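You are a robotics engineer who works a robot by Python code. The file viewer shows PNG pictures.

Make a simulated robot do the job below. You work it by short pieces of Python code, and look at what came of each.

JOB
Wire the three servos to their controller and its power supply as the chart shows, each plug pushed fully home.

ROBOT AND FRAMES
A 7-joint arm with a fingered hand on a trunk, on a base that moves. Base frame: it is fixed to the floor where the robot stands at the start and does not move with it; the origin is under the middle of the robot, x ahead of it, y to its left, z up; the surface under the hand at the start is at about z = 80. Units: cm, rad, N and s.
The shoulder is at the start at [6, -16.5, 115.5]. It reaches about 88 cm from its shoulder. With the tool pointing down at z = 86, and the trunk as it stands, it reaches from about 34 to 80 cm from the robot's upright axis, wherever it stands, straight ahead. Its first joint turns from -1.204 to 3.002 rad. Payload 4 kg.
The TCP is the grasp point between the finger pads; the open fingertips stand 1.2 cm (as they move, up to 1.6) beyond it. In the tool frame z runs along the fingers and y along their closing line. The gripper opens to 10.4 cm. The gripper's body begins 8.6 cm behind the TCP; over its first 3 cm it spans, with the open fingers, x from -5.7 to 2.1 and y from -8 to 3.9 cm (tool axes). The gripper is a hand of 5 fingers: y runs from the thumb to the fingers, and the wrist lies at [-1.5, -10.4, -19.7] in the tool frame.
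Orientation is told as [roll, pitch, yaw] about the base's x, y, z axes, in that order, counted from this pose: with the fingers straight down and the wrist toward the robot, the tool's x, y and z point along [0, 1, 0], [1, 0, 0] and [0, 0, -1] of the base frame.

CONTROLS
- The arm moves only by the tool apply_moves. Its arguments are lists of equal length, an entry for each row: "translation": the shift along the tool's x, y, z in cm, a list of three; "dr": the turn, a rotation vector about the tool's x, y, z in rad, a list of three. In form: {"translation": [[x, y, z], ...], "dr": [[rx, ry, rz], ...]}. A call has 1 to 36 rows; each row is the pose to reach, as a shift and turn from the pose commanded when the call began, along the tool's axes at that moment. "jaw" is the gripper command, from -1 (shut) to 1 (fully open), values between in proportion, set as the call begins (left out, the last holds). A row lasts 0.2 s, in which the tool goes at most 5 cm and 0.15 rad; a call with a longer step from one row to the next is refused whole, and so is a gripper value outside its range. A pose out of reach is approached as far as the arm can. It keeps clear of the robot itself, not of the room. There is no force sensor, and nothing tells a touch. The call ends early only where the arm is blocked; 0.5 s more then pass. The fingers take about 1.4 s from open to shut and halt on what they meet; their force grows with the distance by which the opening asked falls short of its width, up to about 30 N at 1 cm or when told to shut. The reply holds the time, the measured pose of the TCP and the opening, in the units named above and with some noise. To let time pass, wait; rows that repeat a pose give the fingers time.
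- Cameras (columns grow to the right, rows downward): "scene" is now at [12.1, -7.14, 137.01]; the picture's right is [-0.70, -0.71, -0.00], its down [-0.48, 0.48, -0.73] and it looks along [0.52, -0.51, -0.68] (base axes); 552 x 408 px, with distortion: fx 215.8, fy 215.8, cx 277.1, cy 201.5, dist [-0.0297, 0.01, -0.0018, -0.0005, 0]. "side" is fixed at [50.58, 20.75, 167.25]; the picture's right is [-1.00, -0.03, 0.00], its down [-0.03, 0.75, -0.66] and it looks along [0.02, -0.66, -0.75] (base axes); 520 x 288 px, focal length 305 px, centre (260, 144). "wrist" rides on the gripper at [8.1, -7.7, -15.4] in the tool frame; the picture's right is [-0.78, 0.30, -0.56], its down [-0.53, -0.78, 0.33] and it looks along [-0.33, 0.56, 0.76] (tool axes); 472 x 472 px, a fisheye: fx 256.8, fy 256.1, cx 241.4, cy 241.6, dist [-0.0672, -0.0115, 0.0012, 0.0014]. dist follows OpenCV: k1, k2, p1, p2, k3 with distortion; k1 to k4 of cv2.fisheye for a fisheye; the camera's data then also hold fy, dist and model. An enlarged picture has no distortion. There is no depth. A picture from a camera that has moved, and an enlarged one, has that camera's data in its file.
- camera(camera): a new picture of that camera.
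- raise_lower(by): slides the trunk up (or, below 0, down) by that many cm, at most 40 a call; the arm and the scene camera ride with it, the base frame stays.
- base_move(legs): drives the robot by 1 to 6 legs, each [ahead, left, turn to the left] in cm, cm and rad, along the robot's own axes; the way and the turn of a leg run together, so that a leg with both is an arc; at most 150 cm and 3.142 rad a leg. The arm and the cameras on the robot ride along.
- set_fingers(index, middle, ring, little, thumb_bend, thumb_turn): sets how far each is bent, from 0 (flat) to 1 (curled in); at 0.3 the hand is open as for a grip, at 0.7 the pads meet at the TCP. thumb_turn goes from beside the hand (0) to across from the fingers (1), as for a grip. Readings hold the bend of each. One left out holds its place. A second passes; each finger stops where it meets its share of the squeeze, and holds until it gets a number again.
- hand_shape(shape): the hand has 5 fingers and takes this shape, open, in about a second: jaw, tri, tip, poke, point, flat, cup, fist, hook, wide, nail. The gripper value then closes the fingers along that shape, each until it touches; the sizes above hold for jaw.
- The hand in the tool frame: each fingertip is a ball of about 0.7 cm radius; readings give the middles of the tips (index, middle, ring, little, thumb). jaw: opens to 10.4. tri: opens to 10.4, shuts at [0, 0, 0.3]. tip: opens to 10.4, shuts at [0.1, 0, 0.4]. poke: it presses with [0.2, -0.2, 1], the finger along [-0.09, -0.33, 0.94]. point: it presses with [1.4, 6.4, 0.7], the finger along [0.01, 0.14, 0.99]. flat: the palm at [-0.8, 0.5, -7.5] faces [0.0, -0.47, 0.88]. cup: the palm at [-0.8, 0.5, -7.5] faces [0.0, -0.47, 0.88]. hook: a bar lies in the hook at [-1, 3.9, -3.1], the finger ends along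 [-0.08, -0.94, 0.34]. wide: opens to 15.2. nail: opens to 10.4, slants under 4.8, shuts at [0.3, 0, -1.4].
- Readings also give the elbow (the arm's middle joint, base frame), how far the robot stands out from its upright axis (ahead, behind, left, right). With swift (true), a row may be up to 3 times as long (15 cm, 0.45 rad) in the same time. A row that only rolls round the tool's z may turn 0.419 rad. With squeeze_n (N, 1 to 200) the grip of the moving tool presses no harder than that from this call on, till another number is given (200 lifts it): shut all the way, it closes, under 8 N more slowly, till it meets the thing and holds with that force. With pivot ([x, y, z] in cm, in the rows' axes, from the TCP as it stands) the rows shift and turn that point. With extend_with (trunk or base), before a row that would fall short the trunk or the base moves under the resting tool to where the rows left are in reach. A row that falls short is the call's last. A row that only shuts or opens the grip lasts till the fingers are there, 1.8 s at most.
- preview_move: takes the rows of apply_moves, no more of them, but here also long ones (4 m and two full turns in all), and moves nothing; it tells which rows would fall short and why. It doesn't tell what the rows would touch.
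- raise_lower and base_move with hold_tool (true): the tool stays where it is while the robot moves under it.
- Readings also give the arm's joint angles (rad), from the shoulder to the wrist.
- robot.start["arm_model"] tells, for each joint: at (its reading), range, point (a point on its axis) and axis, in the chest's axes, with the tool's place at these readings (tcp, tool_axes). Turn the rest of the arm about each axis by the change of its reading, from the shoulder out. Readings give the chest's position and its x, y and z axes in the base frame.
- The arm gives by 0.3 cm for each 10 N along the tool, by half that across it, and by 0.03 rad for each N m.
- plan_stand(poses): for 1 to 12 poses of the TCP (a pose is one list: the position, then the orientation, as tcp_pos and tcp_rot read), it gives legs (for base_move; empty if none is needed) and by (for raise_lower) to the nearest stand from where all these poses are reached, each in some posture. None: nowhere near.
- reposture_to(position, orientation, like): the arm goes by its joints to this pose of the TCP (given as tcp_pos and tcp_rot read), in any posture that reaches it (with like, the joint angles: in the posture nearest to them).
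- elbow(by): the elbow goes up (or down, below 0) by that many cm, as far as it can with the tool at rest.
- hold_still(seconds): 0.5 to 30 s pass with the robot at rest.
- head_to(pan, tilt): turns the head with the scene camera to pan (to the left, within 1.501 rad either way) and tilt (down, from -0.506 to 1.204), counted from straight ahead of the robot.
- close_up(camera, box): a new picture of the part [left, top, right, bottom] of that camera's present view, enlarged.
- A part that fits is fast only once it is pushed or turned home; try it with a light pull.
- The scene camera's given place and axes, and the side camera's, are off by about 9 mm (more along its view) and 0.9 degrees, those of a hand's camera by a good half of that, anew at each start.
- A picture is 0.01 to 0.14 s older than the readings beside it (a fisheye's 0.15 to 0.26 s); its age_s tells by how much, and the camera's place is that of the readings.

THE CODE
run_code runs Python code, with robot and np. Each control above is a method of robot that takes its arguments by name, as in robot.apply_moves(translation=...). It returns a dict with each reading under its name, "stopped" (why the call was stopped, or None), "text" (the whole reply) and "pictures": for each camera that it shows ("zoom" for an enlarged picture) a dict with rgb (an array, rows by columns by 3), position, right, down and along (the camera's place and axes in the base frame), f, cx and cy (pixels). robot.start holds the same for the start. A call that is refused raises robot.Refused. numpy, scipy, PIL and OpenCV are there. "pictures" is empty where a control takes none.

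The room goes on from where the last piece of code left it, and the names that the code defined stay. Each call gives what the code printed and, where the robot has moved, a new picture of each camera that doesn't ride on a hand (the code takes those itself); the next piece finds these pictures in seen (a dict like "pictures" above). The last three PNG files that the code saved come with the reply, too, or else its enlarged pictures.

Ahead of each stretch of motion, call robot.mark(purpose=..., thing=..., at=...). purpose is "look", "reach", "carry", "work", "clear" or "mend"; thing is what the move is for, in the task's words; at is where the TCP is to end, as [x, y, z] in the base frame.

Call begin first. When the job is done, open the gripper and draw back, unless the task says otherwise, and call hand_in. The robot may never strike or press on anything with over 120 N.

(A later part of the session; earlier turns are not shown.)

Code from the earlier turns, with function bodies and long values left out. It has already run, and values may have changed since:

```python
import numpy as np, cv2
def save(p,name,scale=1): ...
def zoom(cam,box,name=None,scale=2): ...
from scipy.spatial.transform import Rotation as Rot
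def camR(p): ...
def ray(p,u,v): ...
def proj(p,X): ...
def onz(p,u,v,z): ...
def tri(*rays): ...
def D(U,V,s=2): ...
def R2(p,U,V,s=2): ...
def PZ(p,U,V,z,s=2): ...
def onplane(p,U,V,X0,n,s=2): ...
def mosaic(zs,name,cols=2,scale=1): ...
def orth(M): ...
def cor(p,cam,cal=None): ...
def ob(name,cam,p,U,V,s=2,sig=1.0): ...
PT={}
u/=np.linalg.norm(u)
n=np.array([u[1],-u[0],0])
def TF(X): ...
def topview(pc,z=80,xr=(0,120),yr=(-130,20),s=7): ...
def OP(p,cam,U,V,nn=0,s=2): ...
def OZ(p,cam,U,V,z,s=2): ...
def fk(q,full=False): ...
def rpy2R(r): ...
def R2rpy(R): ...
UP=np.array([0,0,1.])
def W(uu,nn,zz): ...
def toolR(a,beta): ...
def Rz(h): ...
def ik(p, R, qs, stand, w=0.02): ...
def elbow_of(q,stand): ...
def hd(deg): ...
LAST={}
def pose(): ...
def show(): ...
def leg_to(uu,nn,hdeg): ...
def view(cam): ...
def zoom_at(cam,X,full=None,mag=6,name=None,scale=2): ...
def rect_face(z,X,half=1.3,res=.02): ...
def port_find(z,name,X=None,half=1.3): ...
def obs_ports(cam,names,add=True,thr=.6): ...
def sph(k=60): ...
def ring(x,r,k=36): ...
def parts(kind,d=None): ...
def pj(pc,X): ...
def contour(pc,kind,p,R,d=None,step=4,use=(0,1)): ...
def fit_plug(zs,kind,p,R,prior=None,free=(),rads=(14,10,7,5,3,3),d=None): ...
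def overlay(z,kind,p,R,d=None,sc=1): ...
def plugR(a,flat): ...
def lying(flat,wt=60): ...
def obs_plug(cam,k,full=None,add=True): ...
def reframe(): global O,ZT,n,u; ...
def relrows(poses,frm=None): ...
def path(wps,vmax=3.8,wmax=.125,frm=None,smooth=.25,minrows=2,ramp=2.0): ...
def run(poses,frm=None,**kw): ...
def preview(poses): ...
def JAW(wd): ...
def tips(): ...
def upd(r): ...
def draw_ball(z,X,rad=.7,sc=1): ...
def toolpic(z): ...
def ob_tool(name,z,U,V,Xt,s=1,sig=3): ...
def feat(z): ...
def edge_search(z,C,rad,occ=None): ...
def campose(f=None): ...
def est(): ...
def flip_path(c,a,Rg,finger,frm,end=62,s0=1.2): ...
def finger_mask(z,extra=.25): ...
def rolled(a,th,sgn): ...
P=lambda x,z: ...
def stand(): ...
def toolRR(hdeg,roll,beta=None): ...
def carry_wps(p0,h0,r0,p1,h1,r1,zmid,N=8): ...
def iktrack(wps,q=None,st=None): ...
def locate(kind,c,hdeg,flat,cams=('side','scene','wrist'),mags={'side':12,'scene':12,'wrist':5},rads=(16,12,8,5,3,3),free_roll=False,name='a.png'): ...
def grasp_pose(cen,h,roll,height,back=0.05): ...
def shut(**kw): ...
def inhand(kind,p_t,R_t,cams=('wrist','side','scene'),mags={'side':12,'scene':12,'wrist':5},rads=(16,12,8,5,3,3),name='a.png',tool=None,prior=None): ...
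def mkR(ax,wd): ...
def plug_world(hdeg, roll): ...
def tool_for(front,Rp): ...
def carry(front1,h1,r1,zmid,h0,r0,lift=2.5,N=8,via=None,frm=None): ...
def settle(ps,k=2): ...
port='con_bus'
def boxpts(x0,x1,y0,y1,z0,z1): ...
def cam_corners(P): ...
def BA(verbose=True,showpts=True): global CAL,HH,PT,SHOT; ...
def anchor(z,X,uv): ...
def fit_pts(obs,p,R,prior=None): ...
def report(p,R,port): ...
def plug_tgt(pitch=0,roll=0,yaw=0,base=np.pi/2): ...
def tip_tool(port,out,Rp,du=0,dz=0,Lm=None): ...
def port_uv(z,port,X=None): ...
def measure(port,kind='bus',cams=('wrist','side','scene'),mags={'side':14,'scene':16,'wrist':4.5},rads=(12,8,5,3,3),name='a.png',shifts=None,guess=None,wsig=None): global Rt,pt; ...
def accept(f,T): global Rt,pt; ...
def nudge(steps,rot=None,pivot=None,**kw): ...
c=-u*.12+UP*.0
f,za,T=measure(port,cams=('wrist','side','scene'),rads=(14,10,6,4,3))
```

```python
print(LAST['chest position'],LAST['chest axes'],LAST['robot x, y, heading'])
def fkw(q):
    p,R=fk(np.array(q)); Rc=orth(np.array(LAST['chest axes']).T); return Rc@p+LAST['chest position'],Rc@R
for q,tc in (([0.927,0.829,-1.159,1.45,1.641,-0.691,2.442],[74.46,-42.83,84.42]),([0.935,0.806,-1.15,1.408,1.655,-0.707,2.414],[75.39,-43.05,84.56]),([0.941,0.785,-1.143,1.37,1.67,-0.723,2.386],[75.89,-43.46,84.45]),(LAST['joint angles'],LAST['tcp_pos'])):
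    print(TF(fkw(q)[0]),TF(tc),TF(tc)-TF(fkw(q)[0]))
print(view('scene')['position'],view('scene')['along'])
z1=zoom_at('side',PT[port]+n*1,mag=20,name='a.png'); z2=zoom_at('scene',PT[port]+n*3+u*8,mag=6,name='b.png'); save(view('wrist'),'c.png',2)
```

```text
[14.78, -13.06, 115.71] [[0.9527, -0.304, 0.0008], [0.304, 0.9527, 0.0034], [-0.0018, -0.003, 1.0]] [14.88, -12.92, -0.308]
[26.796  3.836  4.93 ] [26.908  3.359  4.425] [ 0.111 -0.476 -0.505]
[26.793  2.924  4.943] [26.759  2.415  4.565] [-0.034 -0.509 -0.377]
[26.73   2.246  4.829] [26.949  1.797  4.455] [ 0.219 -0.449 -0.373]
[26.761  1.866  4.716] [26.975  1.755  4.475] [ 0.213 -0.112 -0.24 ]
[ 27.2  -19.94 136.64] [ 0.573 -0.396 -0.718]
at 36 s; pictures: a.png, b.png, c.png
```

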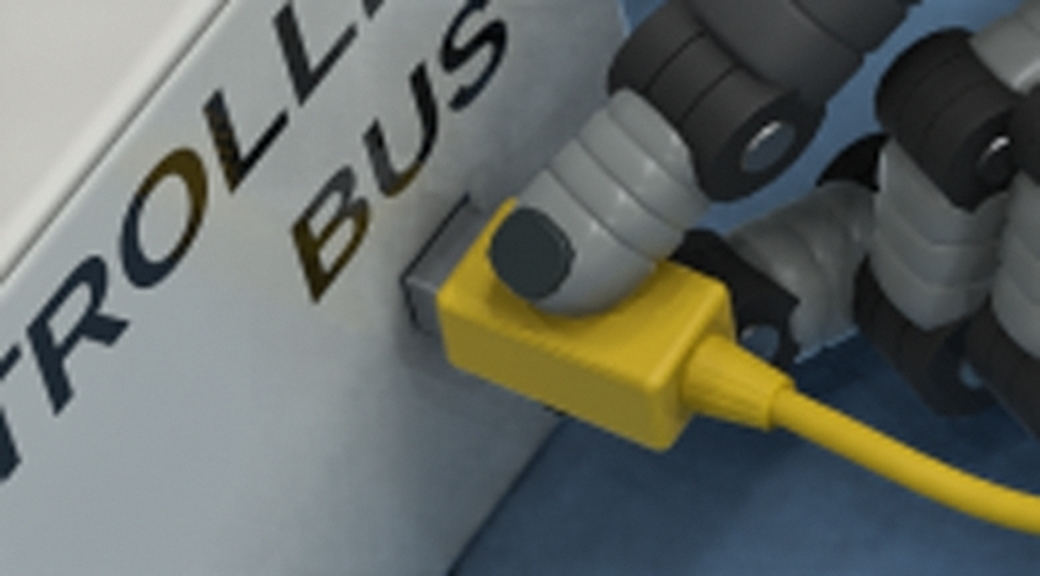

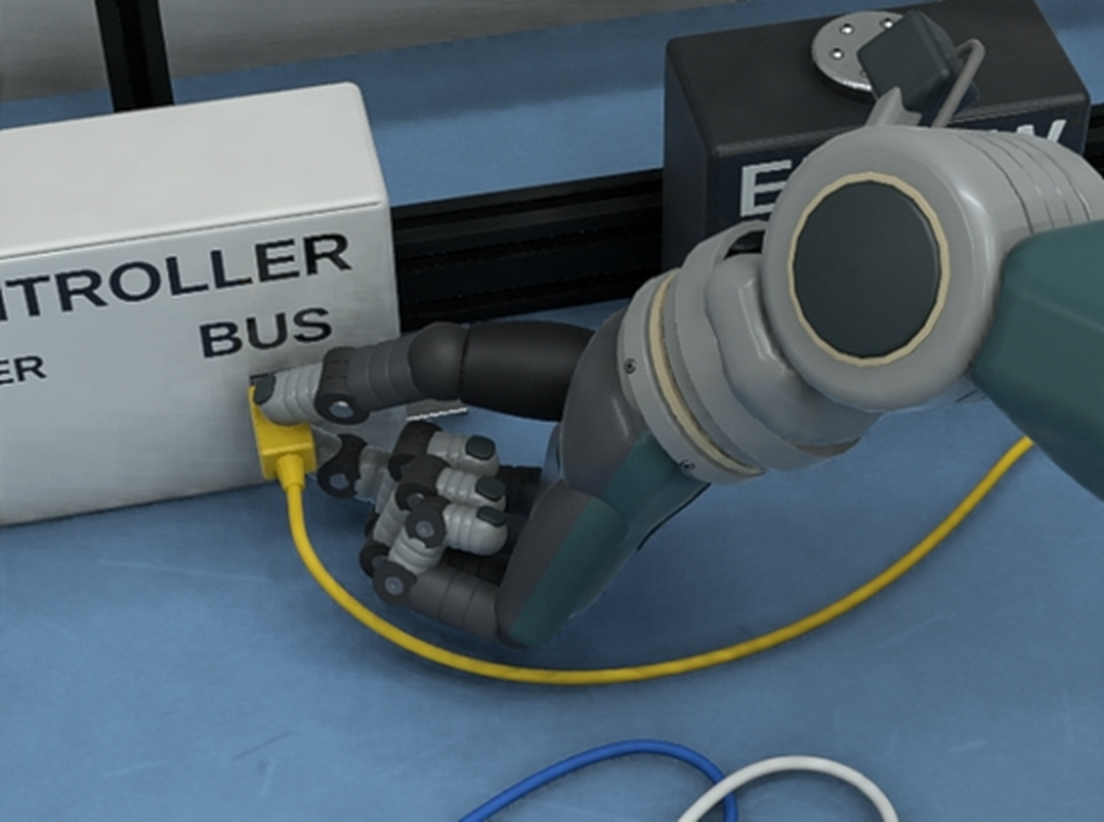

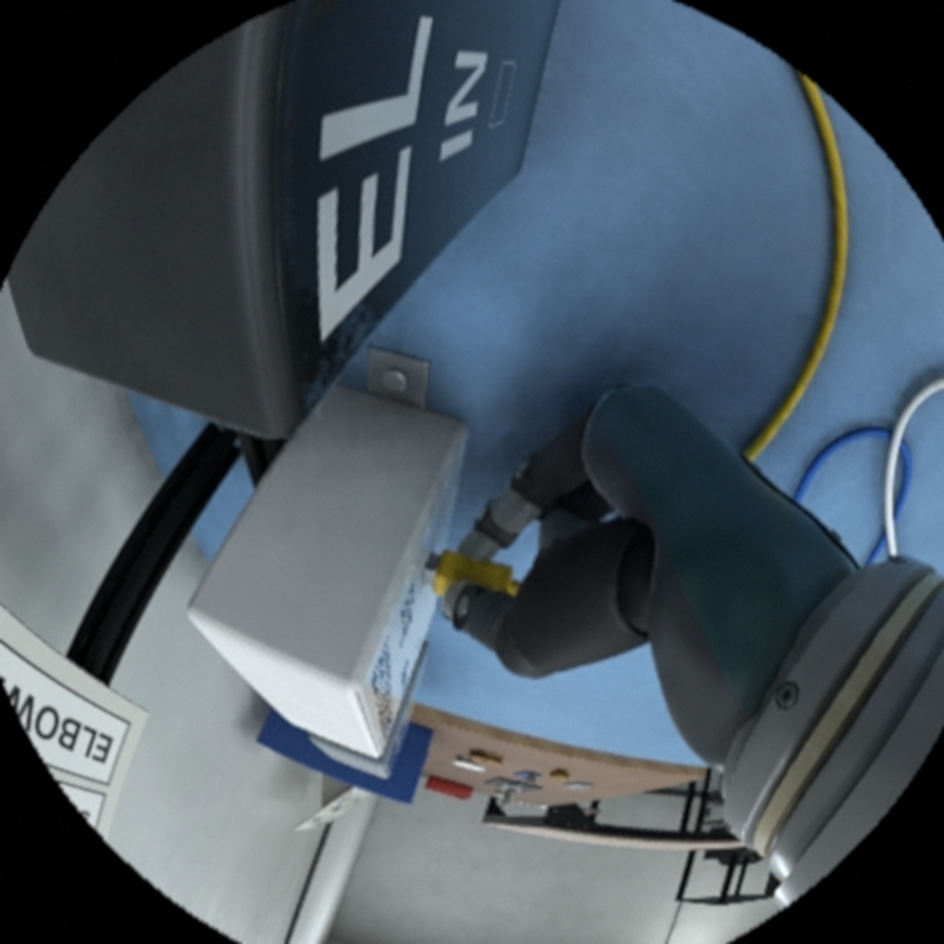

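```python
nudge([UP*.08,UP*.16,UP*.2-u*.08,UP*.2-u*.12,UP*.16-u*.12,UP*.16-u*.12]); print(LAST['fingertips'],LAST['chest position'])
accept(f,T); f,za,T=measure(port,cams=('wrist','side','scene'),rads=(14,10,6,4,3))
zw=zoom_at('wrist',PT[port]+n*1,mag=6,name='b.png')
```

```text
err [ 0.145 -0.141 -0.12 ] [0.09  0.133 0.108]
t 37.2 tcp [ 76.11 -43.53  84.51] TF [26.931  1.567  4.515] rpy [0.271, 1.483, -2.182] w 0.64 q [0.948, 0.773, -1.14, 1.347, 1.677, -0.74, 2.377]
[[0.12, 1.1, 0.34], [-0.94, -0.27, -5.81], [-2.54, -0.43, -6.57], [-3.72, -0.5, -7.0], [-0.22, -0.96, 0.25]] [14.96, -13.04, 115.64]
   wrist port [ 0.3   -0.443] 0.43
   side port [-0.062  0.116] 0.62
   scene port [-0.46   0.023] 0.41
tip vs port: right 0.00 out -0.90 up -0.07 | yaw(left+) -0.1 pitch(up+) 3.5 roll(right side up+) 0.5
  rms 0.58 116 moved in hand [-0.106  0.068 -0.039]
a.png tile 552 472
at 37 s; pictures: scene, side, a.png, b.png
```

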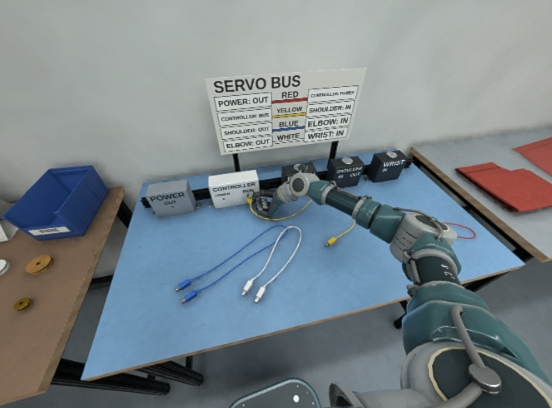

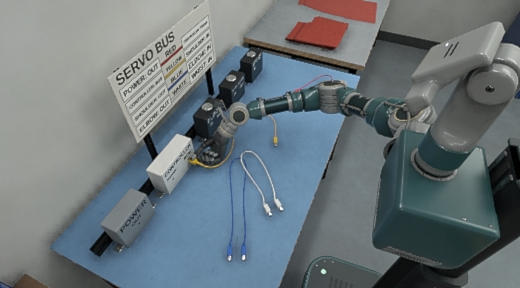

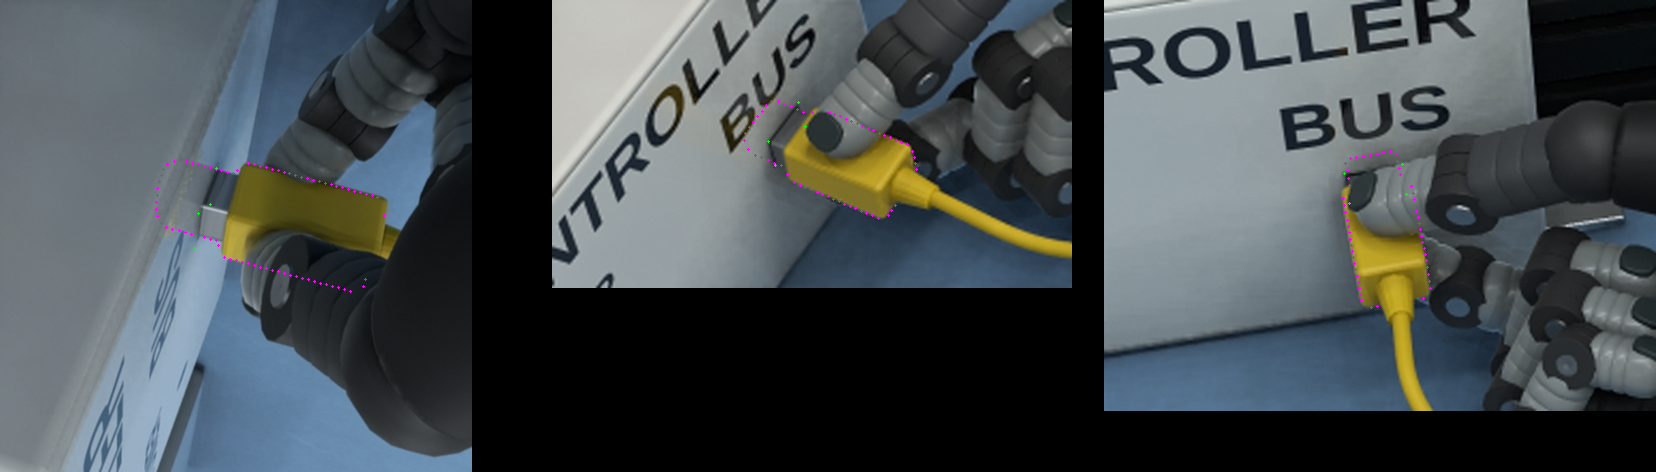

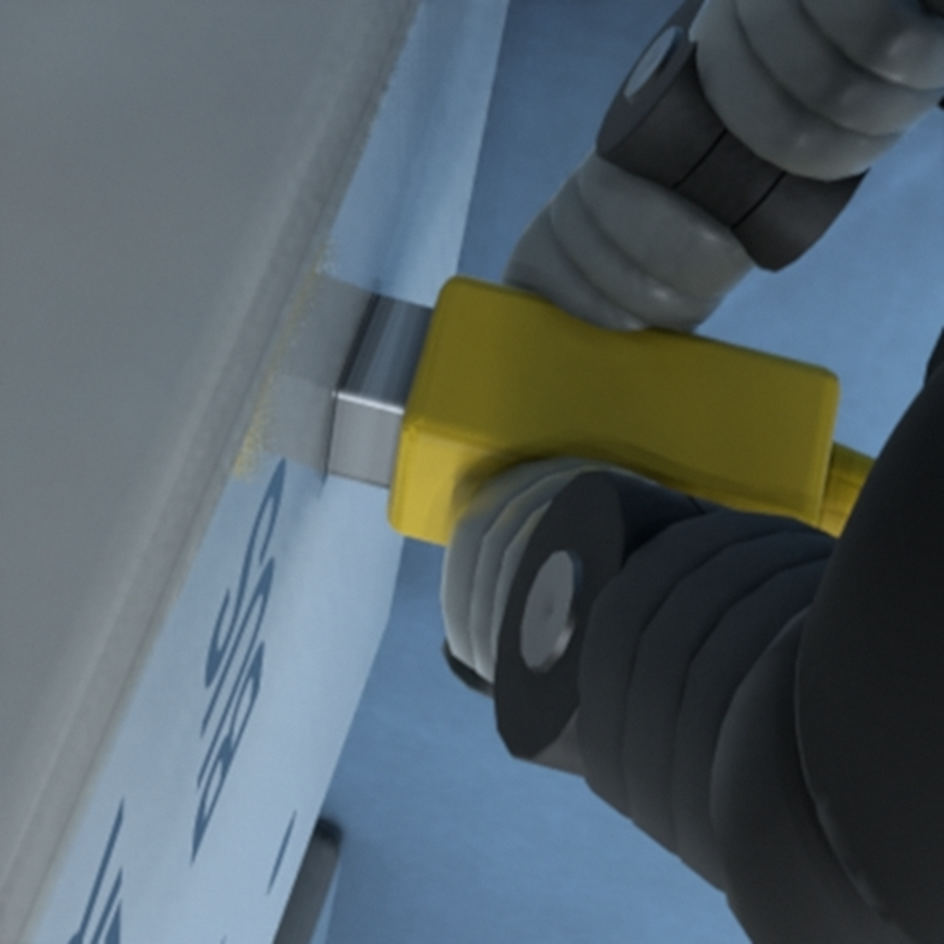

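```python
robot.mark(purpose='work',thing='check the yellow plug with a light pull',at=[float(v) for v in pose()[0]+n*.3])
c=u*.12-UP*.12
nudge([n*.25+c*.3,n*.5+c*.6,n*.75+c,n*.75+c,n*.75+c]); print(LAST['fingertips'],LAST['chest position'])
accept(f,T); f,za,T=measure(port,cams=('wrist','side','scene'),rads=(14,10,6,4,3))
zw=zoom_at('wrist',PT[port]+n*1,mag=6,name='b.png')
```

```text
err [ 0.6   -0.123  0.12 ] [-0.215 -0.221 -0.388]
t 38.3 tcp [ 75.97 -43.48  84.51] TF [26.937  1.716  4.515] rpy [0.331, 1.482, -2.129] w 0.64 q [0.941, 0.785, -1.14, 1.374, 1.662, -0.724, 2.396]
[[0.12, 1.1, 0.34], [-0.94, -0.27, -5.81], [-2.54, -0.43, -6.57], [-3.72, -0.5, -7.0], [-0.12, -0.96, 0.21]] [15.22, -13.08, 115.59]
   wrist port [ 0.46  -0.229] 0.32
   side port [-0.026  0.127] 0.63
   scene port [-0.46   0.033] 0.43
tip vs port: right -0.07 out -0.96 up -0.17 | yaw(left+) 1.5 pitch(up+) 1.6 roll(right side up+) 0.9
  rms 0.79 122 moved in hand [ 0.151 -0.003  0.028]
a.png tile 552 472
at 38 s; pictures: scene, side, a.png, b.png
```

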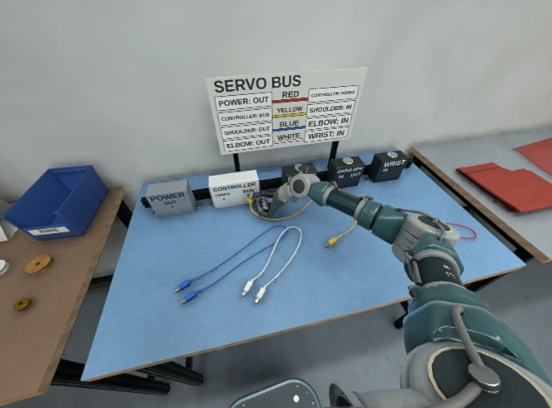

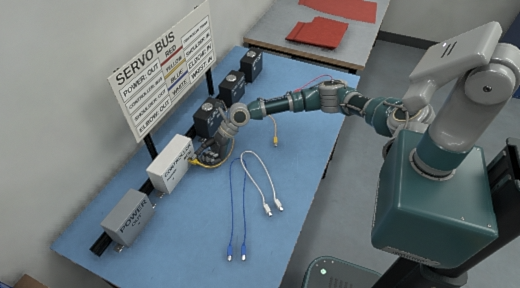

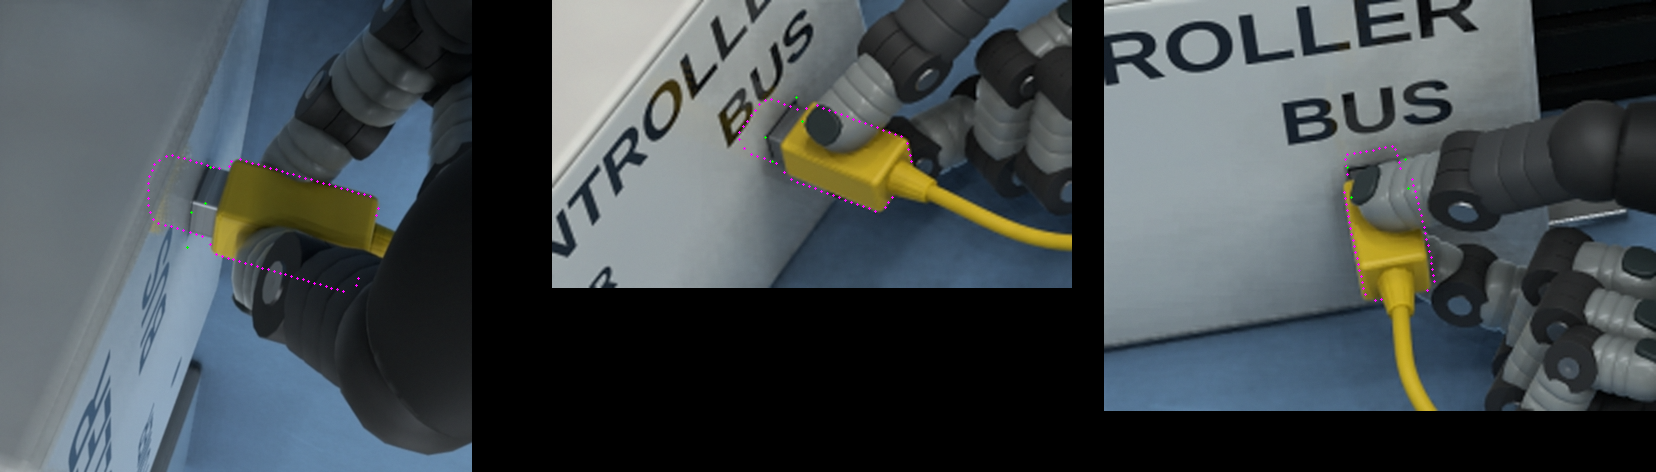

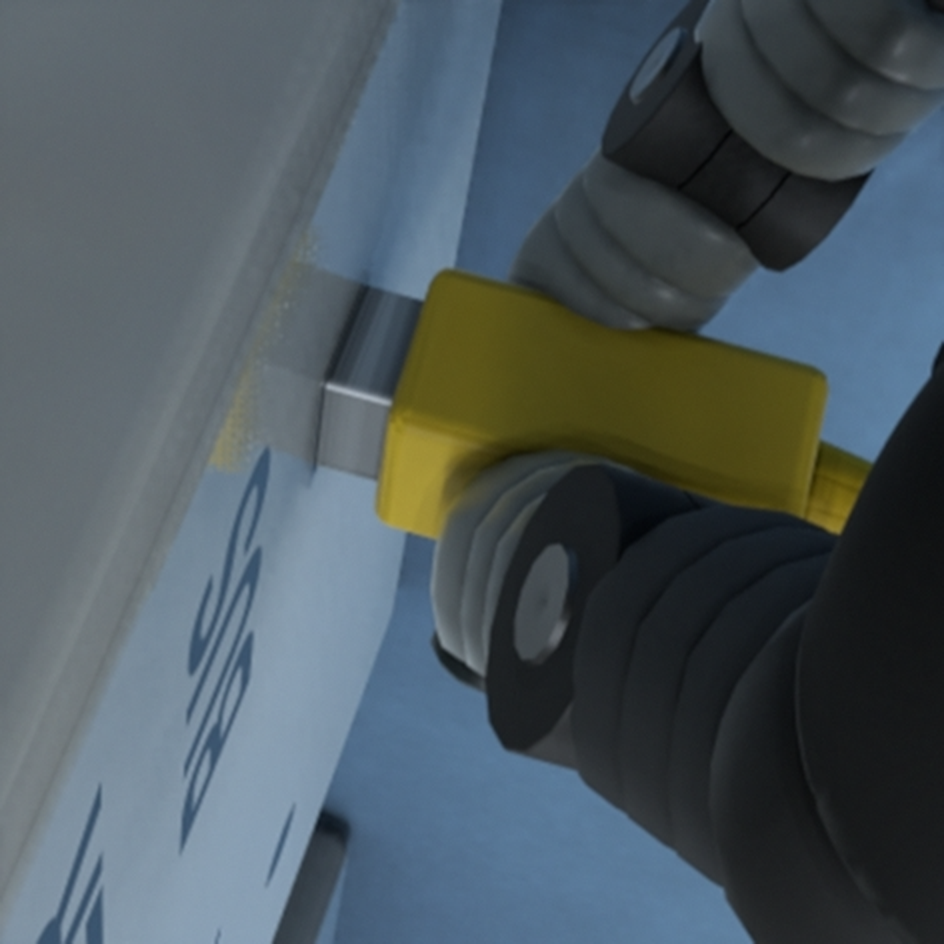

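```python
nudge([n*.15,n*.3,n*.45,n*.45,n*.45]); print(LAST['fingertips'],LAST['chest position'])
zw=zoom_at('wrist',PT[port]+n*1,mag=6,name='b.png'); z1=zoom_at('side',PT[port]+n*1,mag=20,name='a.png')
```

```text
err [ 0.356  0.03  -0.09 ] [ 0.056 -0.128  0.175]
t 39.5 tcp [ 75.91 -43.28  84.42] TF [26.775  1.847  4.425] rpy [0.347, 1.484, -2.11] w 0.64 q [0.937, 0.794, -1.138, 1.389, 1.66, -0.721, 2.402]
[[0.12, 1.1, 0.34], [-0.94, -0.27, -5.81], [-2.54, -0.43, -6.57], [-3.72, -0.5, -7.0], [-0.03, -0.98, 0.14]] [15.42, -13.14, 115.52]
at 39 s; pictures: scene, side, b.png, a.png
```

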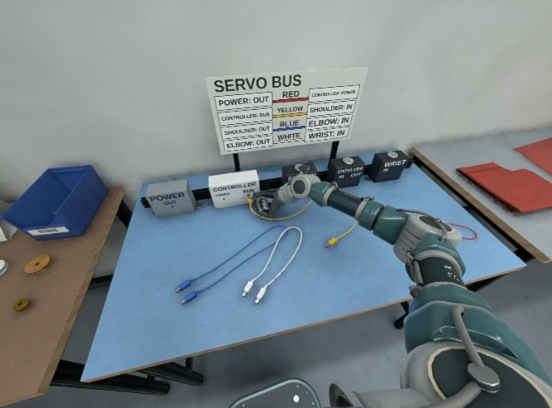

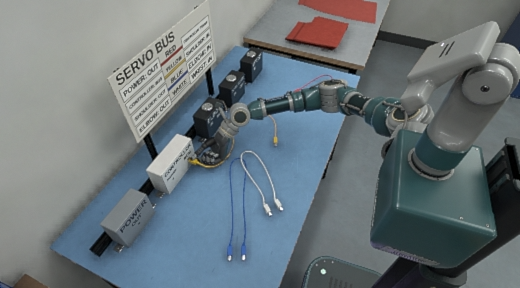

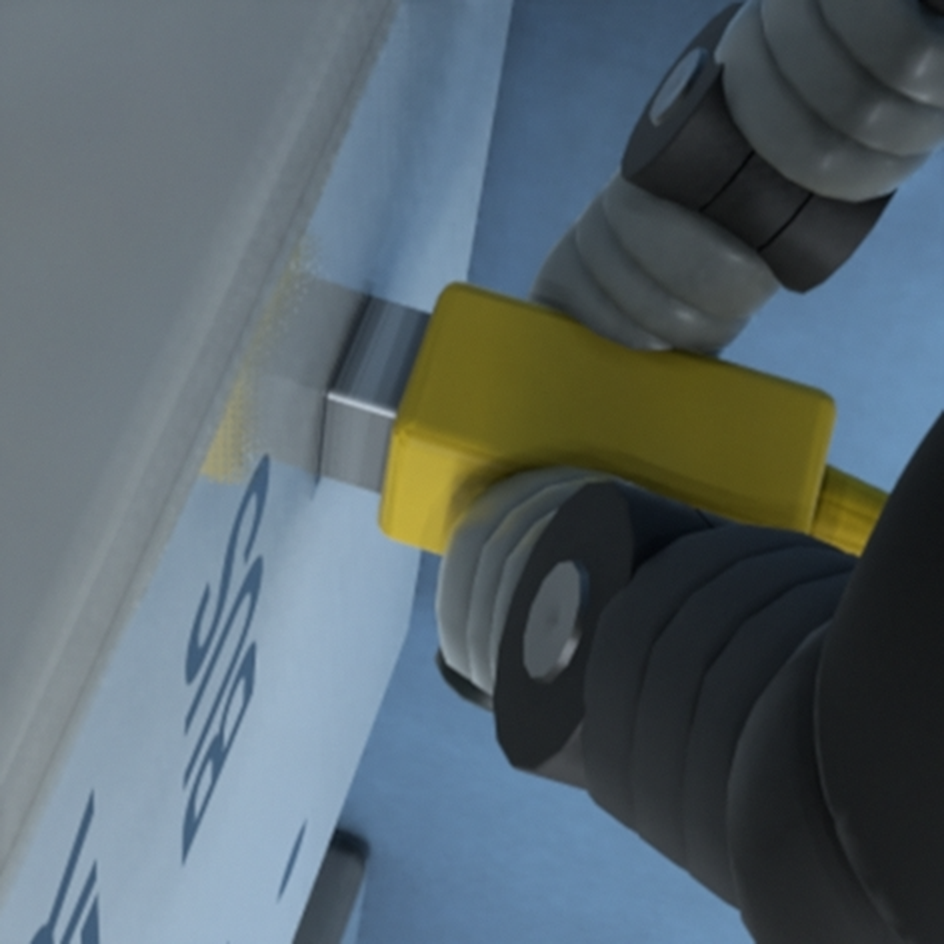

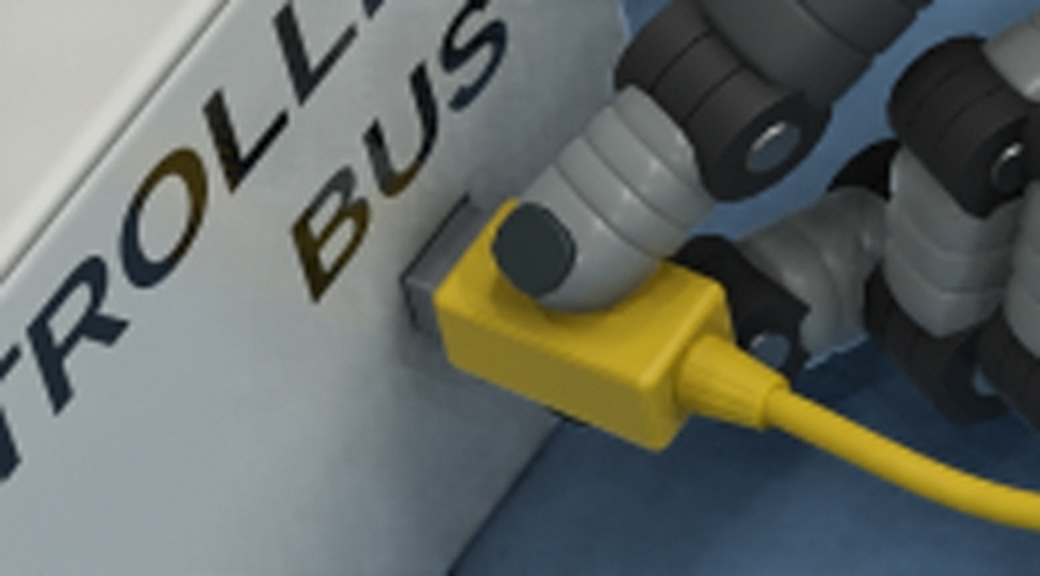

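```python
robot.mark(purpose='work',thing='press the yellow plug fully home',at=[float(v) for v in pose()[0]-n*.5])
L_=-u*.12
nudge([-n*.4,-n*.8+L_*.4,-n*1.2+L_*.7+UP*.05,-n*1.5+L_+UP*.1,-n*1.7+L_+UP*.1,-n*1.7+L_+UP*.1]); print(LAST['fingertips'],LAST['chest position'])
zw=zoom_at('wrist',PT[port]+n*1,mag=6,name='b.png'); z1=zoom_at('side',PT[port]+n*1,mag=20,name='a.png')
```

```text
err [-1.099  0.213  0.04 ] [0.307 0.458 0.492]
t 40.7 tcp [ 76.43 -43.6   84.56] TF [26.874  1.245  4.565] rpy [0.236, 1.484, -2.212] w 0.65 q [0.948, 0.757, -1.126, 1.319, 1.691, -0.759, 2.347]
[[0.12, 1.1, 0.34], [-0.94, -0.27, -5.81], [-2.54, -0.43, -6.57], [-3.72, -0.5, -7.0], [-0.46, -0.9, 0.11]] [14.77, -13.08, 115.65]
at 41 s; pictures: scene, side, b.png, a.png
```

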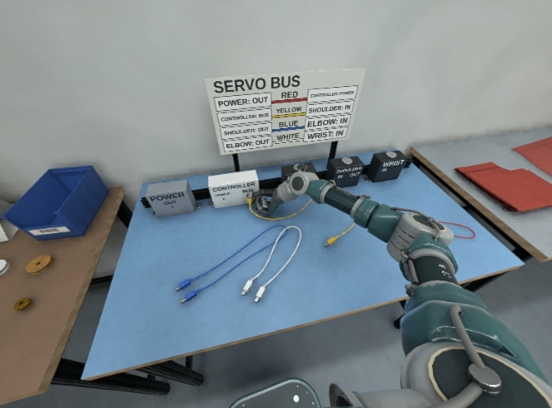

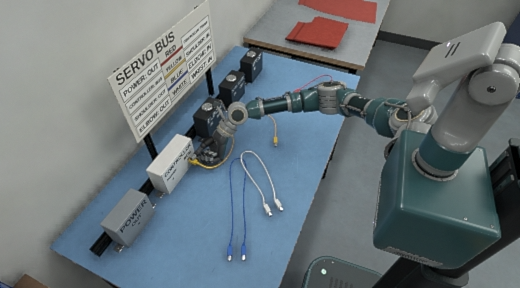

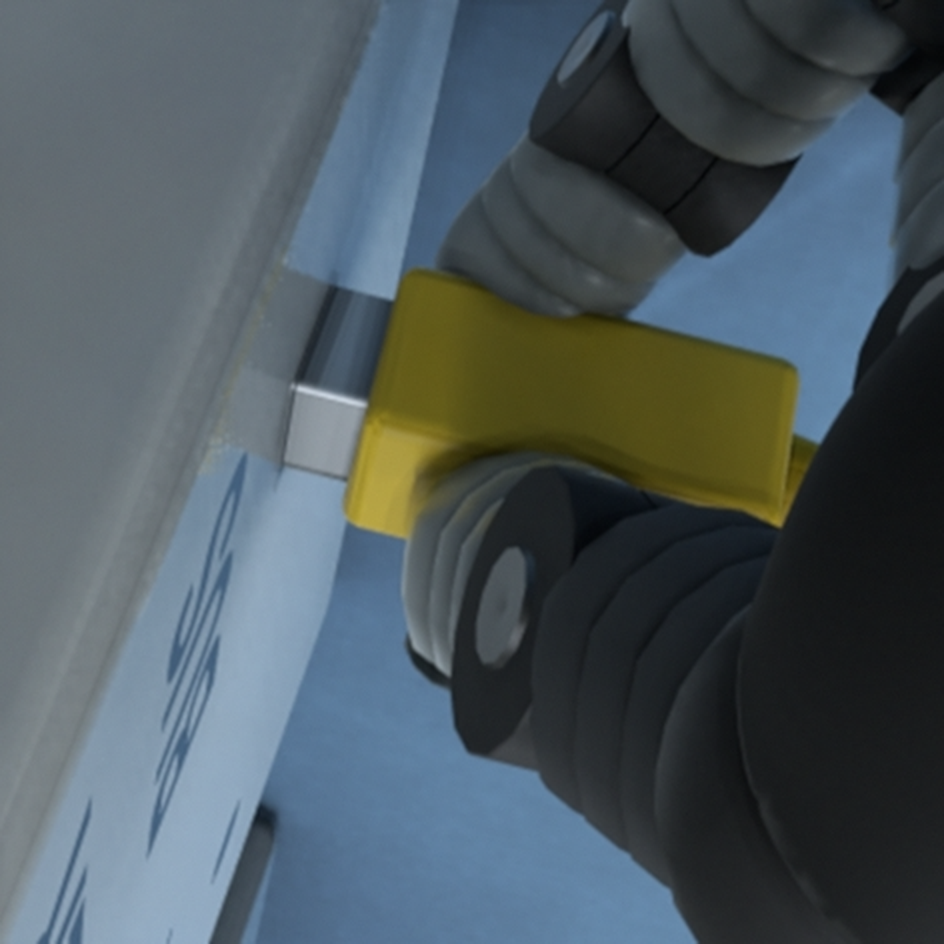

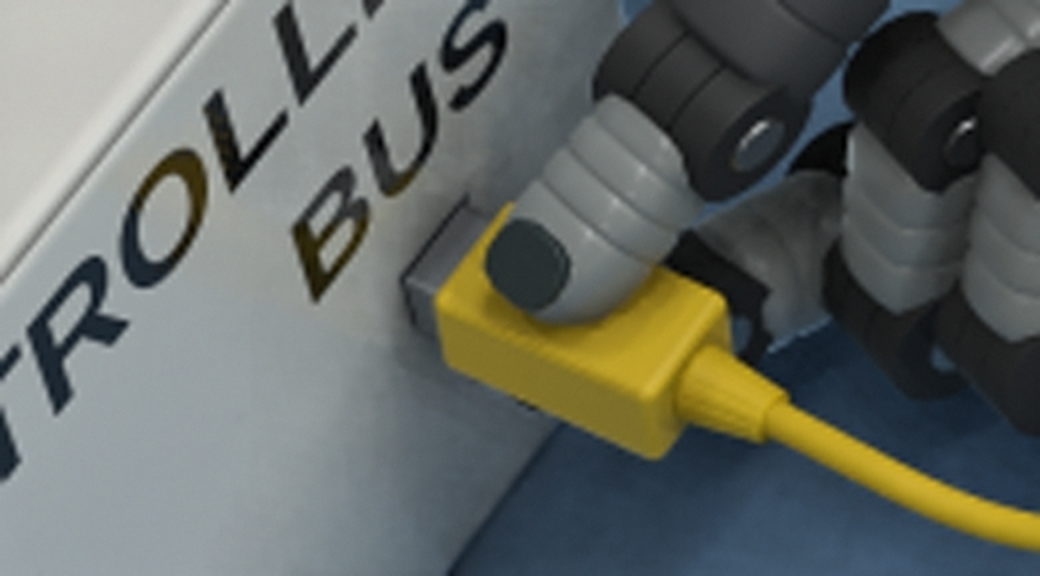

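```python
nudge([UP*.12+u*.05,UP*.24+u*.1-n*.05,UP*.36+u*.1-n*.1,UP*.48+u*.1-n*.15,UP*.48+u*.1-n*.15,UP*.48+u*.1-n*.15]); print(LAST['fingertips'],LAST['chest position'])
zw=zoom_at('wrist',PT[port]+n*1,mag=6,name='b.png'); z1=zoom_at('side',PT[port]+n*1,mag=20,name='a.png')
f,za,T=measure(port,cams=('wrist','side','scene'),rads=(14,10,6,4,3),guess=(PT[port]+n*.4,plug_tgt()),name='c.png')
```

```text
err [ 0.039  0.209 -0.33 ] [0.003 0.373 0.216]
t 42.0 tcp [ 76.57 -43.54  84.71] TF [26.766  1.138  4.715] rpy [0.178, 1.48, -2.266] w 0.71 q [0.955, 0.756, -1.126, 1.314, 1.693, -0.771, 2.351]
[[0.07, 1.26, 0.39], [-0.94, -0.27, -5.81], [-2.54, -0.43, -6.57], [-3.72, -0.5, -7.0], [-0.75, -0.65, -0.07]] [14.85, -13.05, 115.64]
   wrist port [-0.111 -0.66 ] 0.42
   side port [-0.045  0.103] 0.6
   scene port [-0.46   0.026] 0.37
tip vs port: right 0.01 out -0.88 up -0.05 | yaw(left+) -1.0 pitch(up+) 4.2 roll(right side up+) -1.5
  rms 0.62 119 moved in hand [-0.355  0.209 -0.287]
c.png tile 552 472
at 42 s; pictures: scene, side, b.png, a.png, c.png
```

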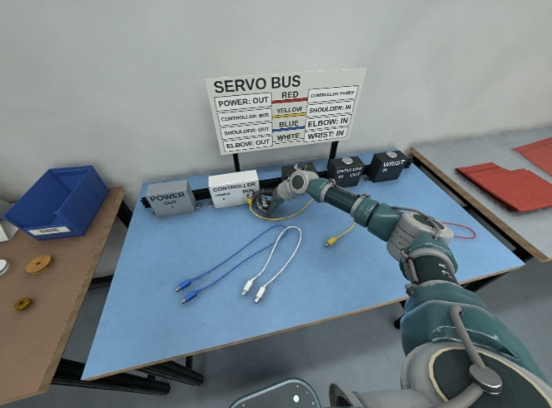

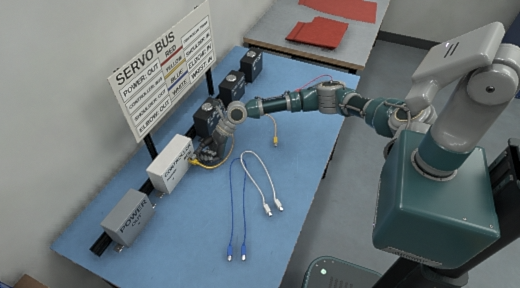

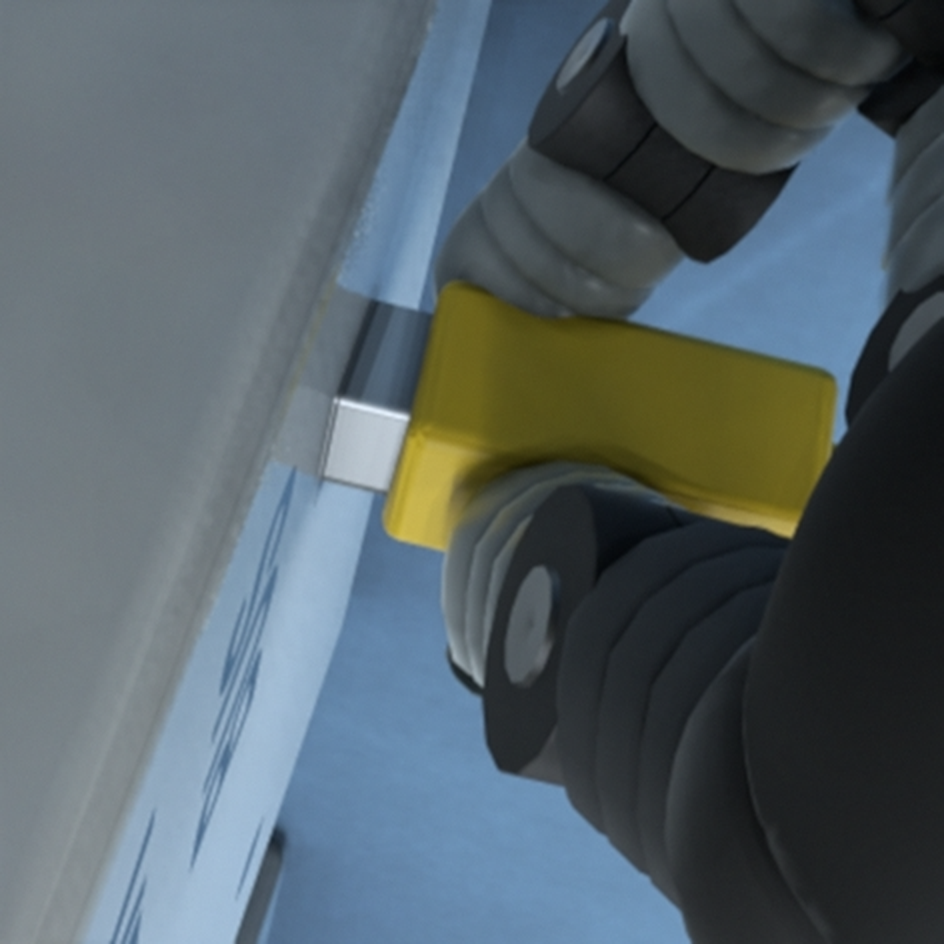

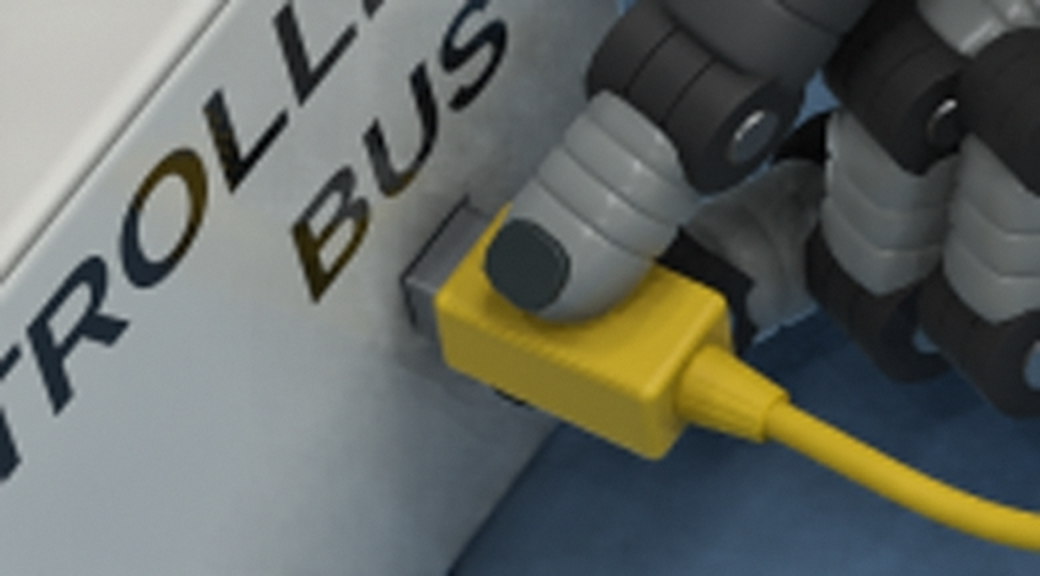

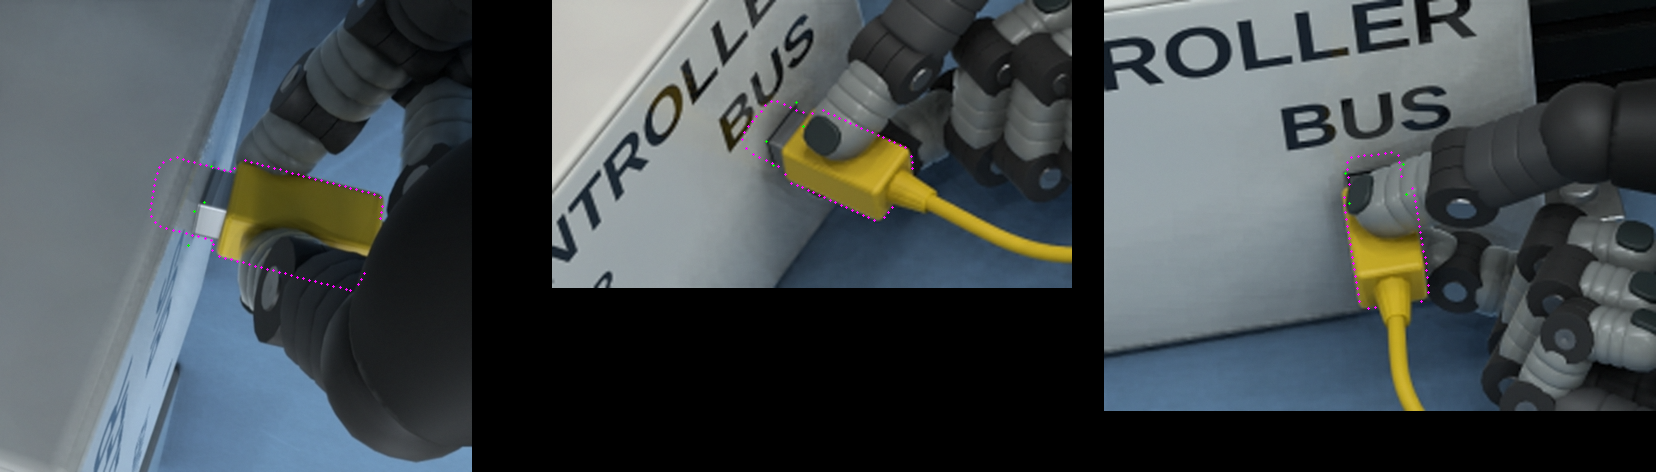

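```python
robot.mark(purpose='work',thing='press the yellow plug fully home with the fingertip',at=[float(v) for v in pose()[0]+n*2.6+u*1.1+UP*2])
nudge([n*.5-UP*.2,n*1.05-UP*.4,n*1.2-UP*.45]); print(LAST['fingertips'],LAST['chest position'])
nudge([np.zeros(3),n*.1,n*.5+u*.4,n*1.3+u*1.1+UP*.1,n*2.1+u*1.5+UP*.5,n*2.5+u*1.6+UP*1.0,n*2.6+u*1.6+UP*1.3,n*2.6+u*1.6+UP*1.3,n*2.6+u*1.6+UP*1.3],jaw=JAW(2.6)); print(LAST['fingertips'],LAST['chest position'])
print([TF(x)-TF(PT[port]) for x in tips()[[0,4]]])
zw=zoom_at('wrist',PT[port]+n*2,mag=4.5); z1=zoom_at('side',PT[port]+n*2,mag=12); z2=zoom_at('scene',PT[port]+n*2,mag=12); mosaic([zw,z1,z2],'a.png',3)
z1=zoom_at('side',PT[port]+n*1,mag=20,name='b.png')
```

```text
err [ 0.991 -0.514  0.42 ] [-0.043 -0.628 -0.378]
t 42.8 tcp [ 76.45 -43.6   84.68] TF [26.867  1.226  4.685] rpy [0.283, 1.486, -2.168] w 0.72 q [0.942, 0.775, -1.126, 1.356, 1.672, -0.744, 2.379]
[[0.12, 1.29, 0.36], [-0.94, -0.27, -5.81], [-2.54, -0.43, -6.57], [-3.72, -0.5, -7.0], [-0.51, -0.78, 0.15]] [15.31, -13.23, 115.63]
err [-0.128  0.256  0.   ] [-0.231 -0.258 -0.1  ]
t 45.5 tcp [ 73.31 -43.84  85.98] TF [28.278  4.041  5.985] rpy [0.353, 1.485, -2.1] w 2.69 q [0.935, 0.881, -1.143, 1.496, 1.669, -0.717, 2.436]
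[[-0.02, 2.06, 0.39], [-0.8, -0.4, -4.78], [-2.5, -0.62, -5.6], [-3.61, -0.73, -6.19], [0.03, -2.11, 0.3]] [15.25, -13.11, 115.5]
[array([ 1.716,  3.902, -0.65 ]), array([1.465, 3.851, 3.513])]
a.png tile 552 472
at 46 s; pictures: scene, side, a.png, b.png
```

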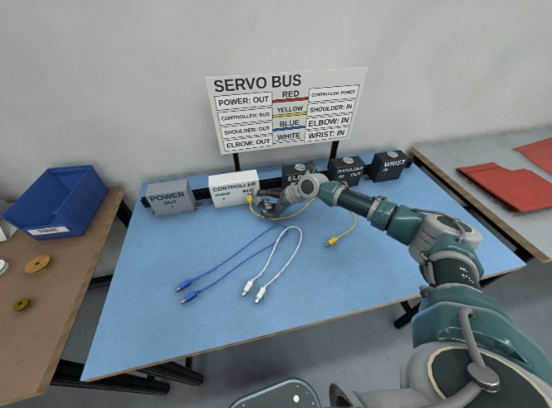

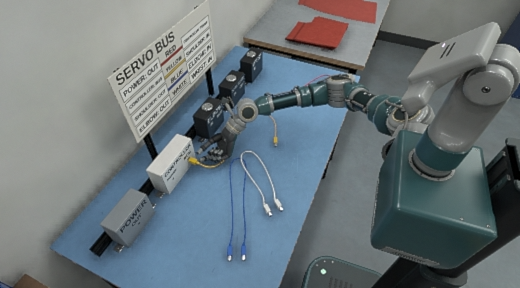

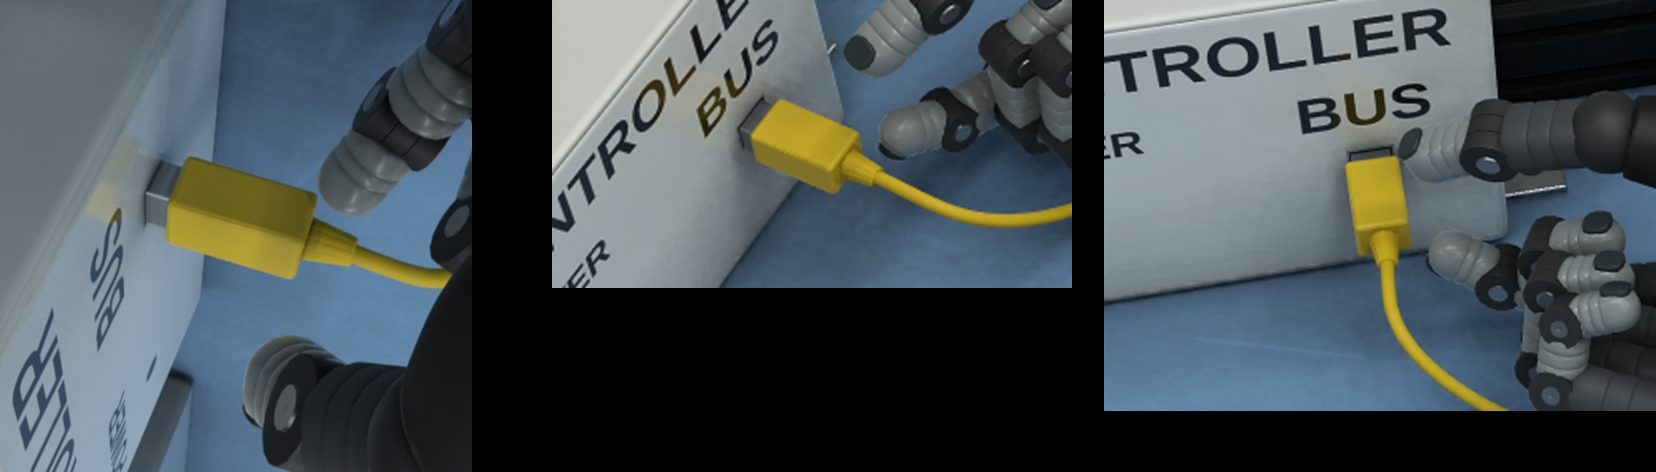

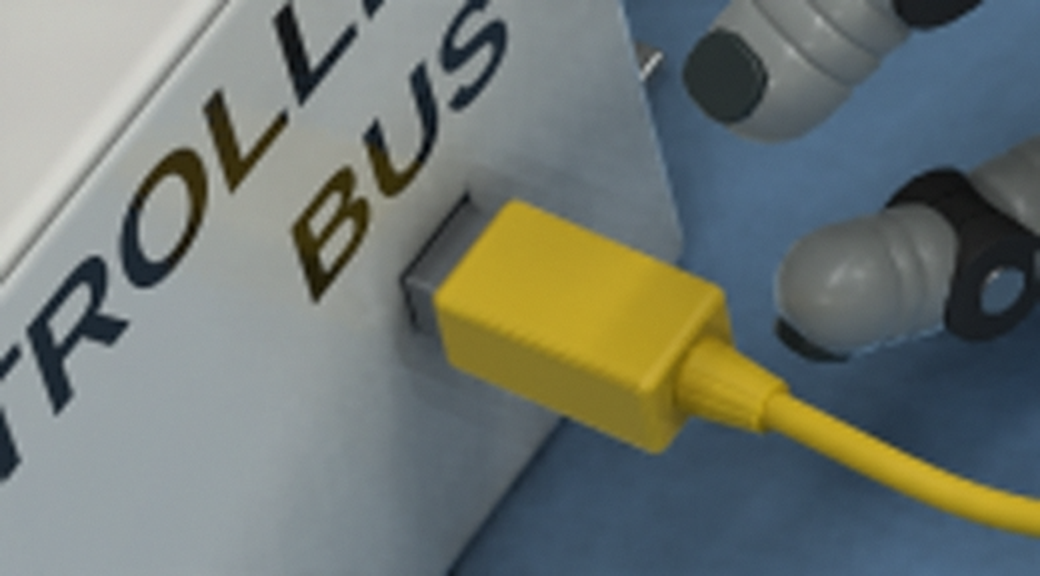

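```python
rel=TF(tips()[0])-TF(PT[port])
def to(r,o,zz): return u*(r-rel[0])+n*(o-rel[1])+UP*(zz-rel[2])
nudge([to(1.45,4.2,-.3),to(1.1,4.15,0),to(1.05,3.8,0),to(1.0,3.4,0),to(.95,3.0,0),to(.92,2.7,0),to(.9,2.5,0),to(.9,2.5,0),to(.9,2.5,0)]); print(LAST['fingertips'],LAST['chest position'])
print([TF(x)-TF(PT[port]) for x in tips()[[0,4]]])
zw=zoom_at('wrist',PT[port]+n*2,mag=4.5); z1=zoom_at('side',PT[port]+n*2,mag=12); z2=zoom_at('scene',PT[port]+n*2,mag=12); mosaic([zw,z1,z2],'a.png',3)
z1=zoom_at('side',PT[port]+n*1,mag=20,name='b.png')
```

```text
err [-1.127  0.236 -0.22 ] [0.263 1.309 0.748]
t 47.5 tcp [ 73.79 -43.38  86.41] TF [27.671  3.771  6.415] rpy [0.12, 1.475, -2.319] w 2.54 q [0.958, 0.846, -1.143, 1.459, 1.674, -0.764, 2.44]
[[0.04, 2.03, 0.36], [-0.8, -0.4, -4.78], [-2.5, -0.62, -5.6], [-3.61, -0.73, -6.19], [0.03, -2.11, 0.3]] [14.68, -13.0, 115.46]
[array([ 1.168,  3.642, -0.19 ]), array([0.845, 3.539, 3.937])]
a.png tile 552 472
at 48 s; pictures: scene, side, a.png, b.png
```

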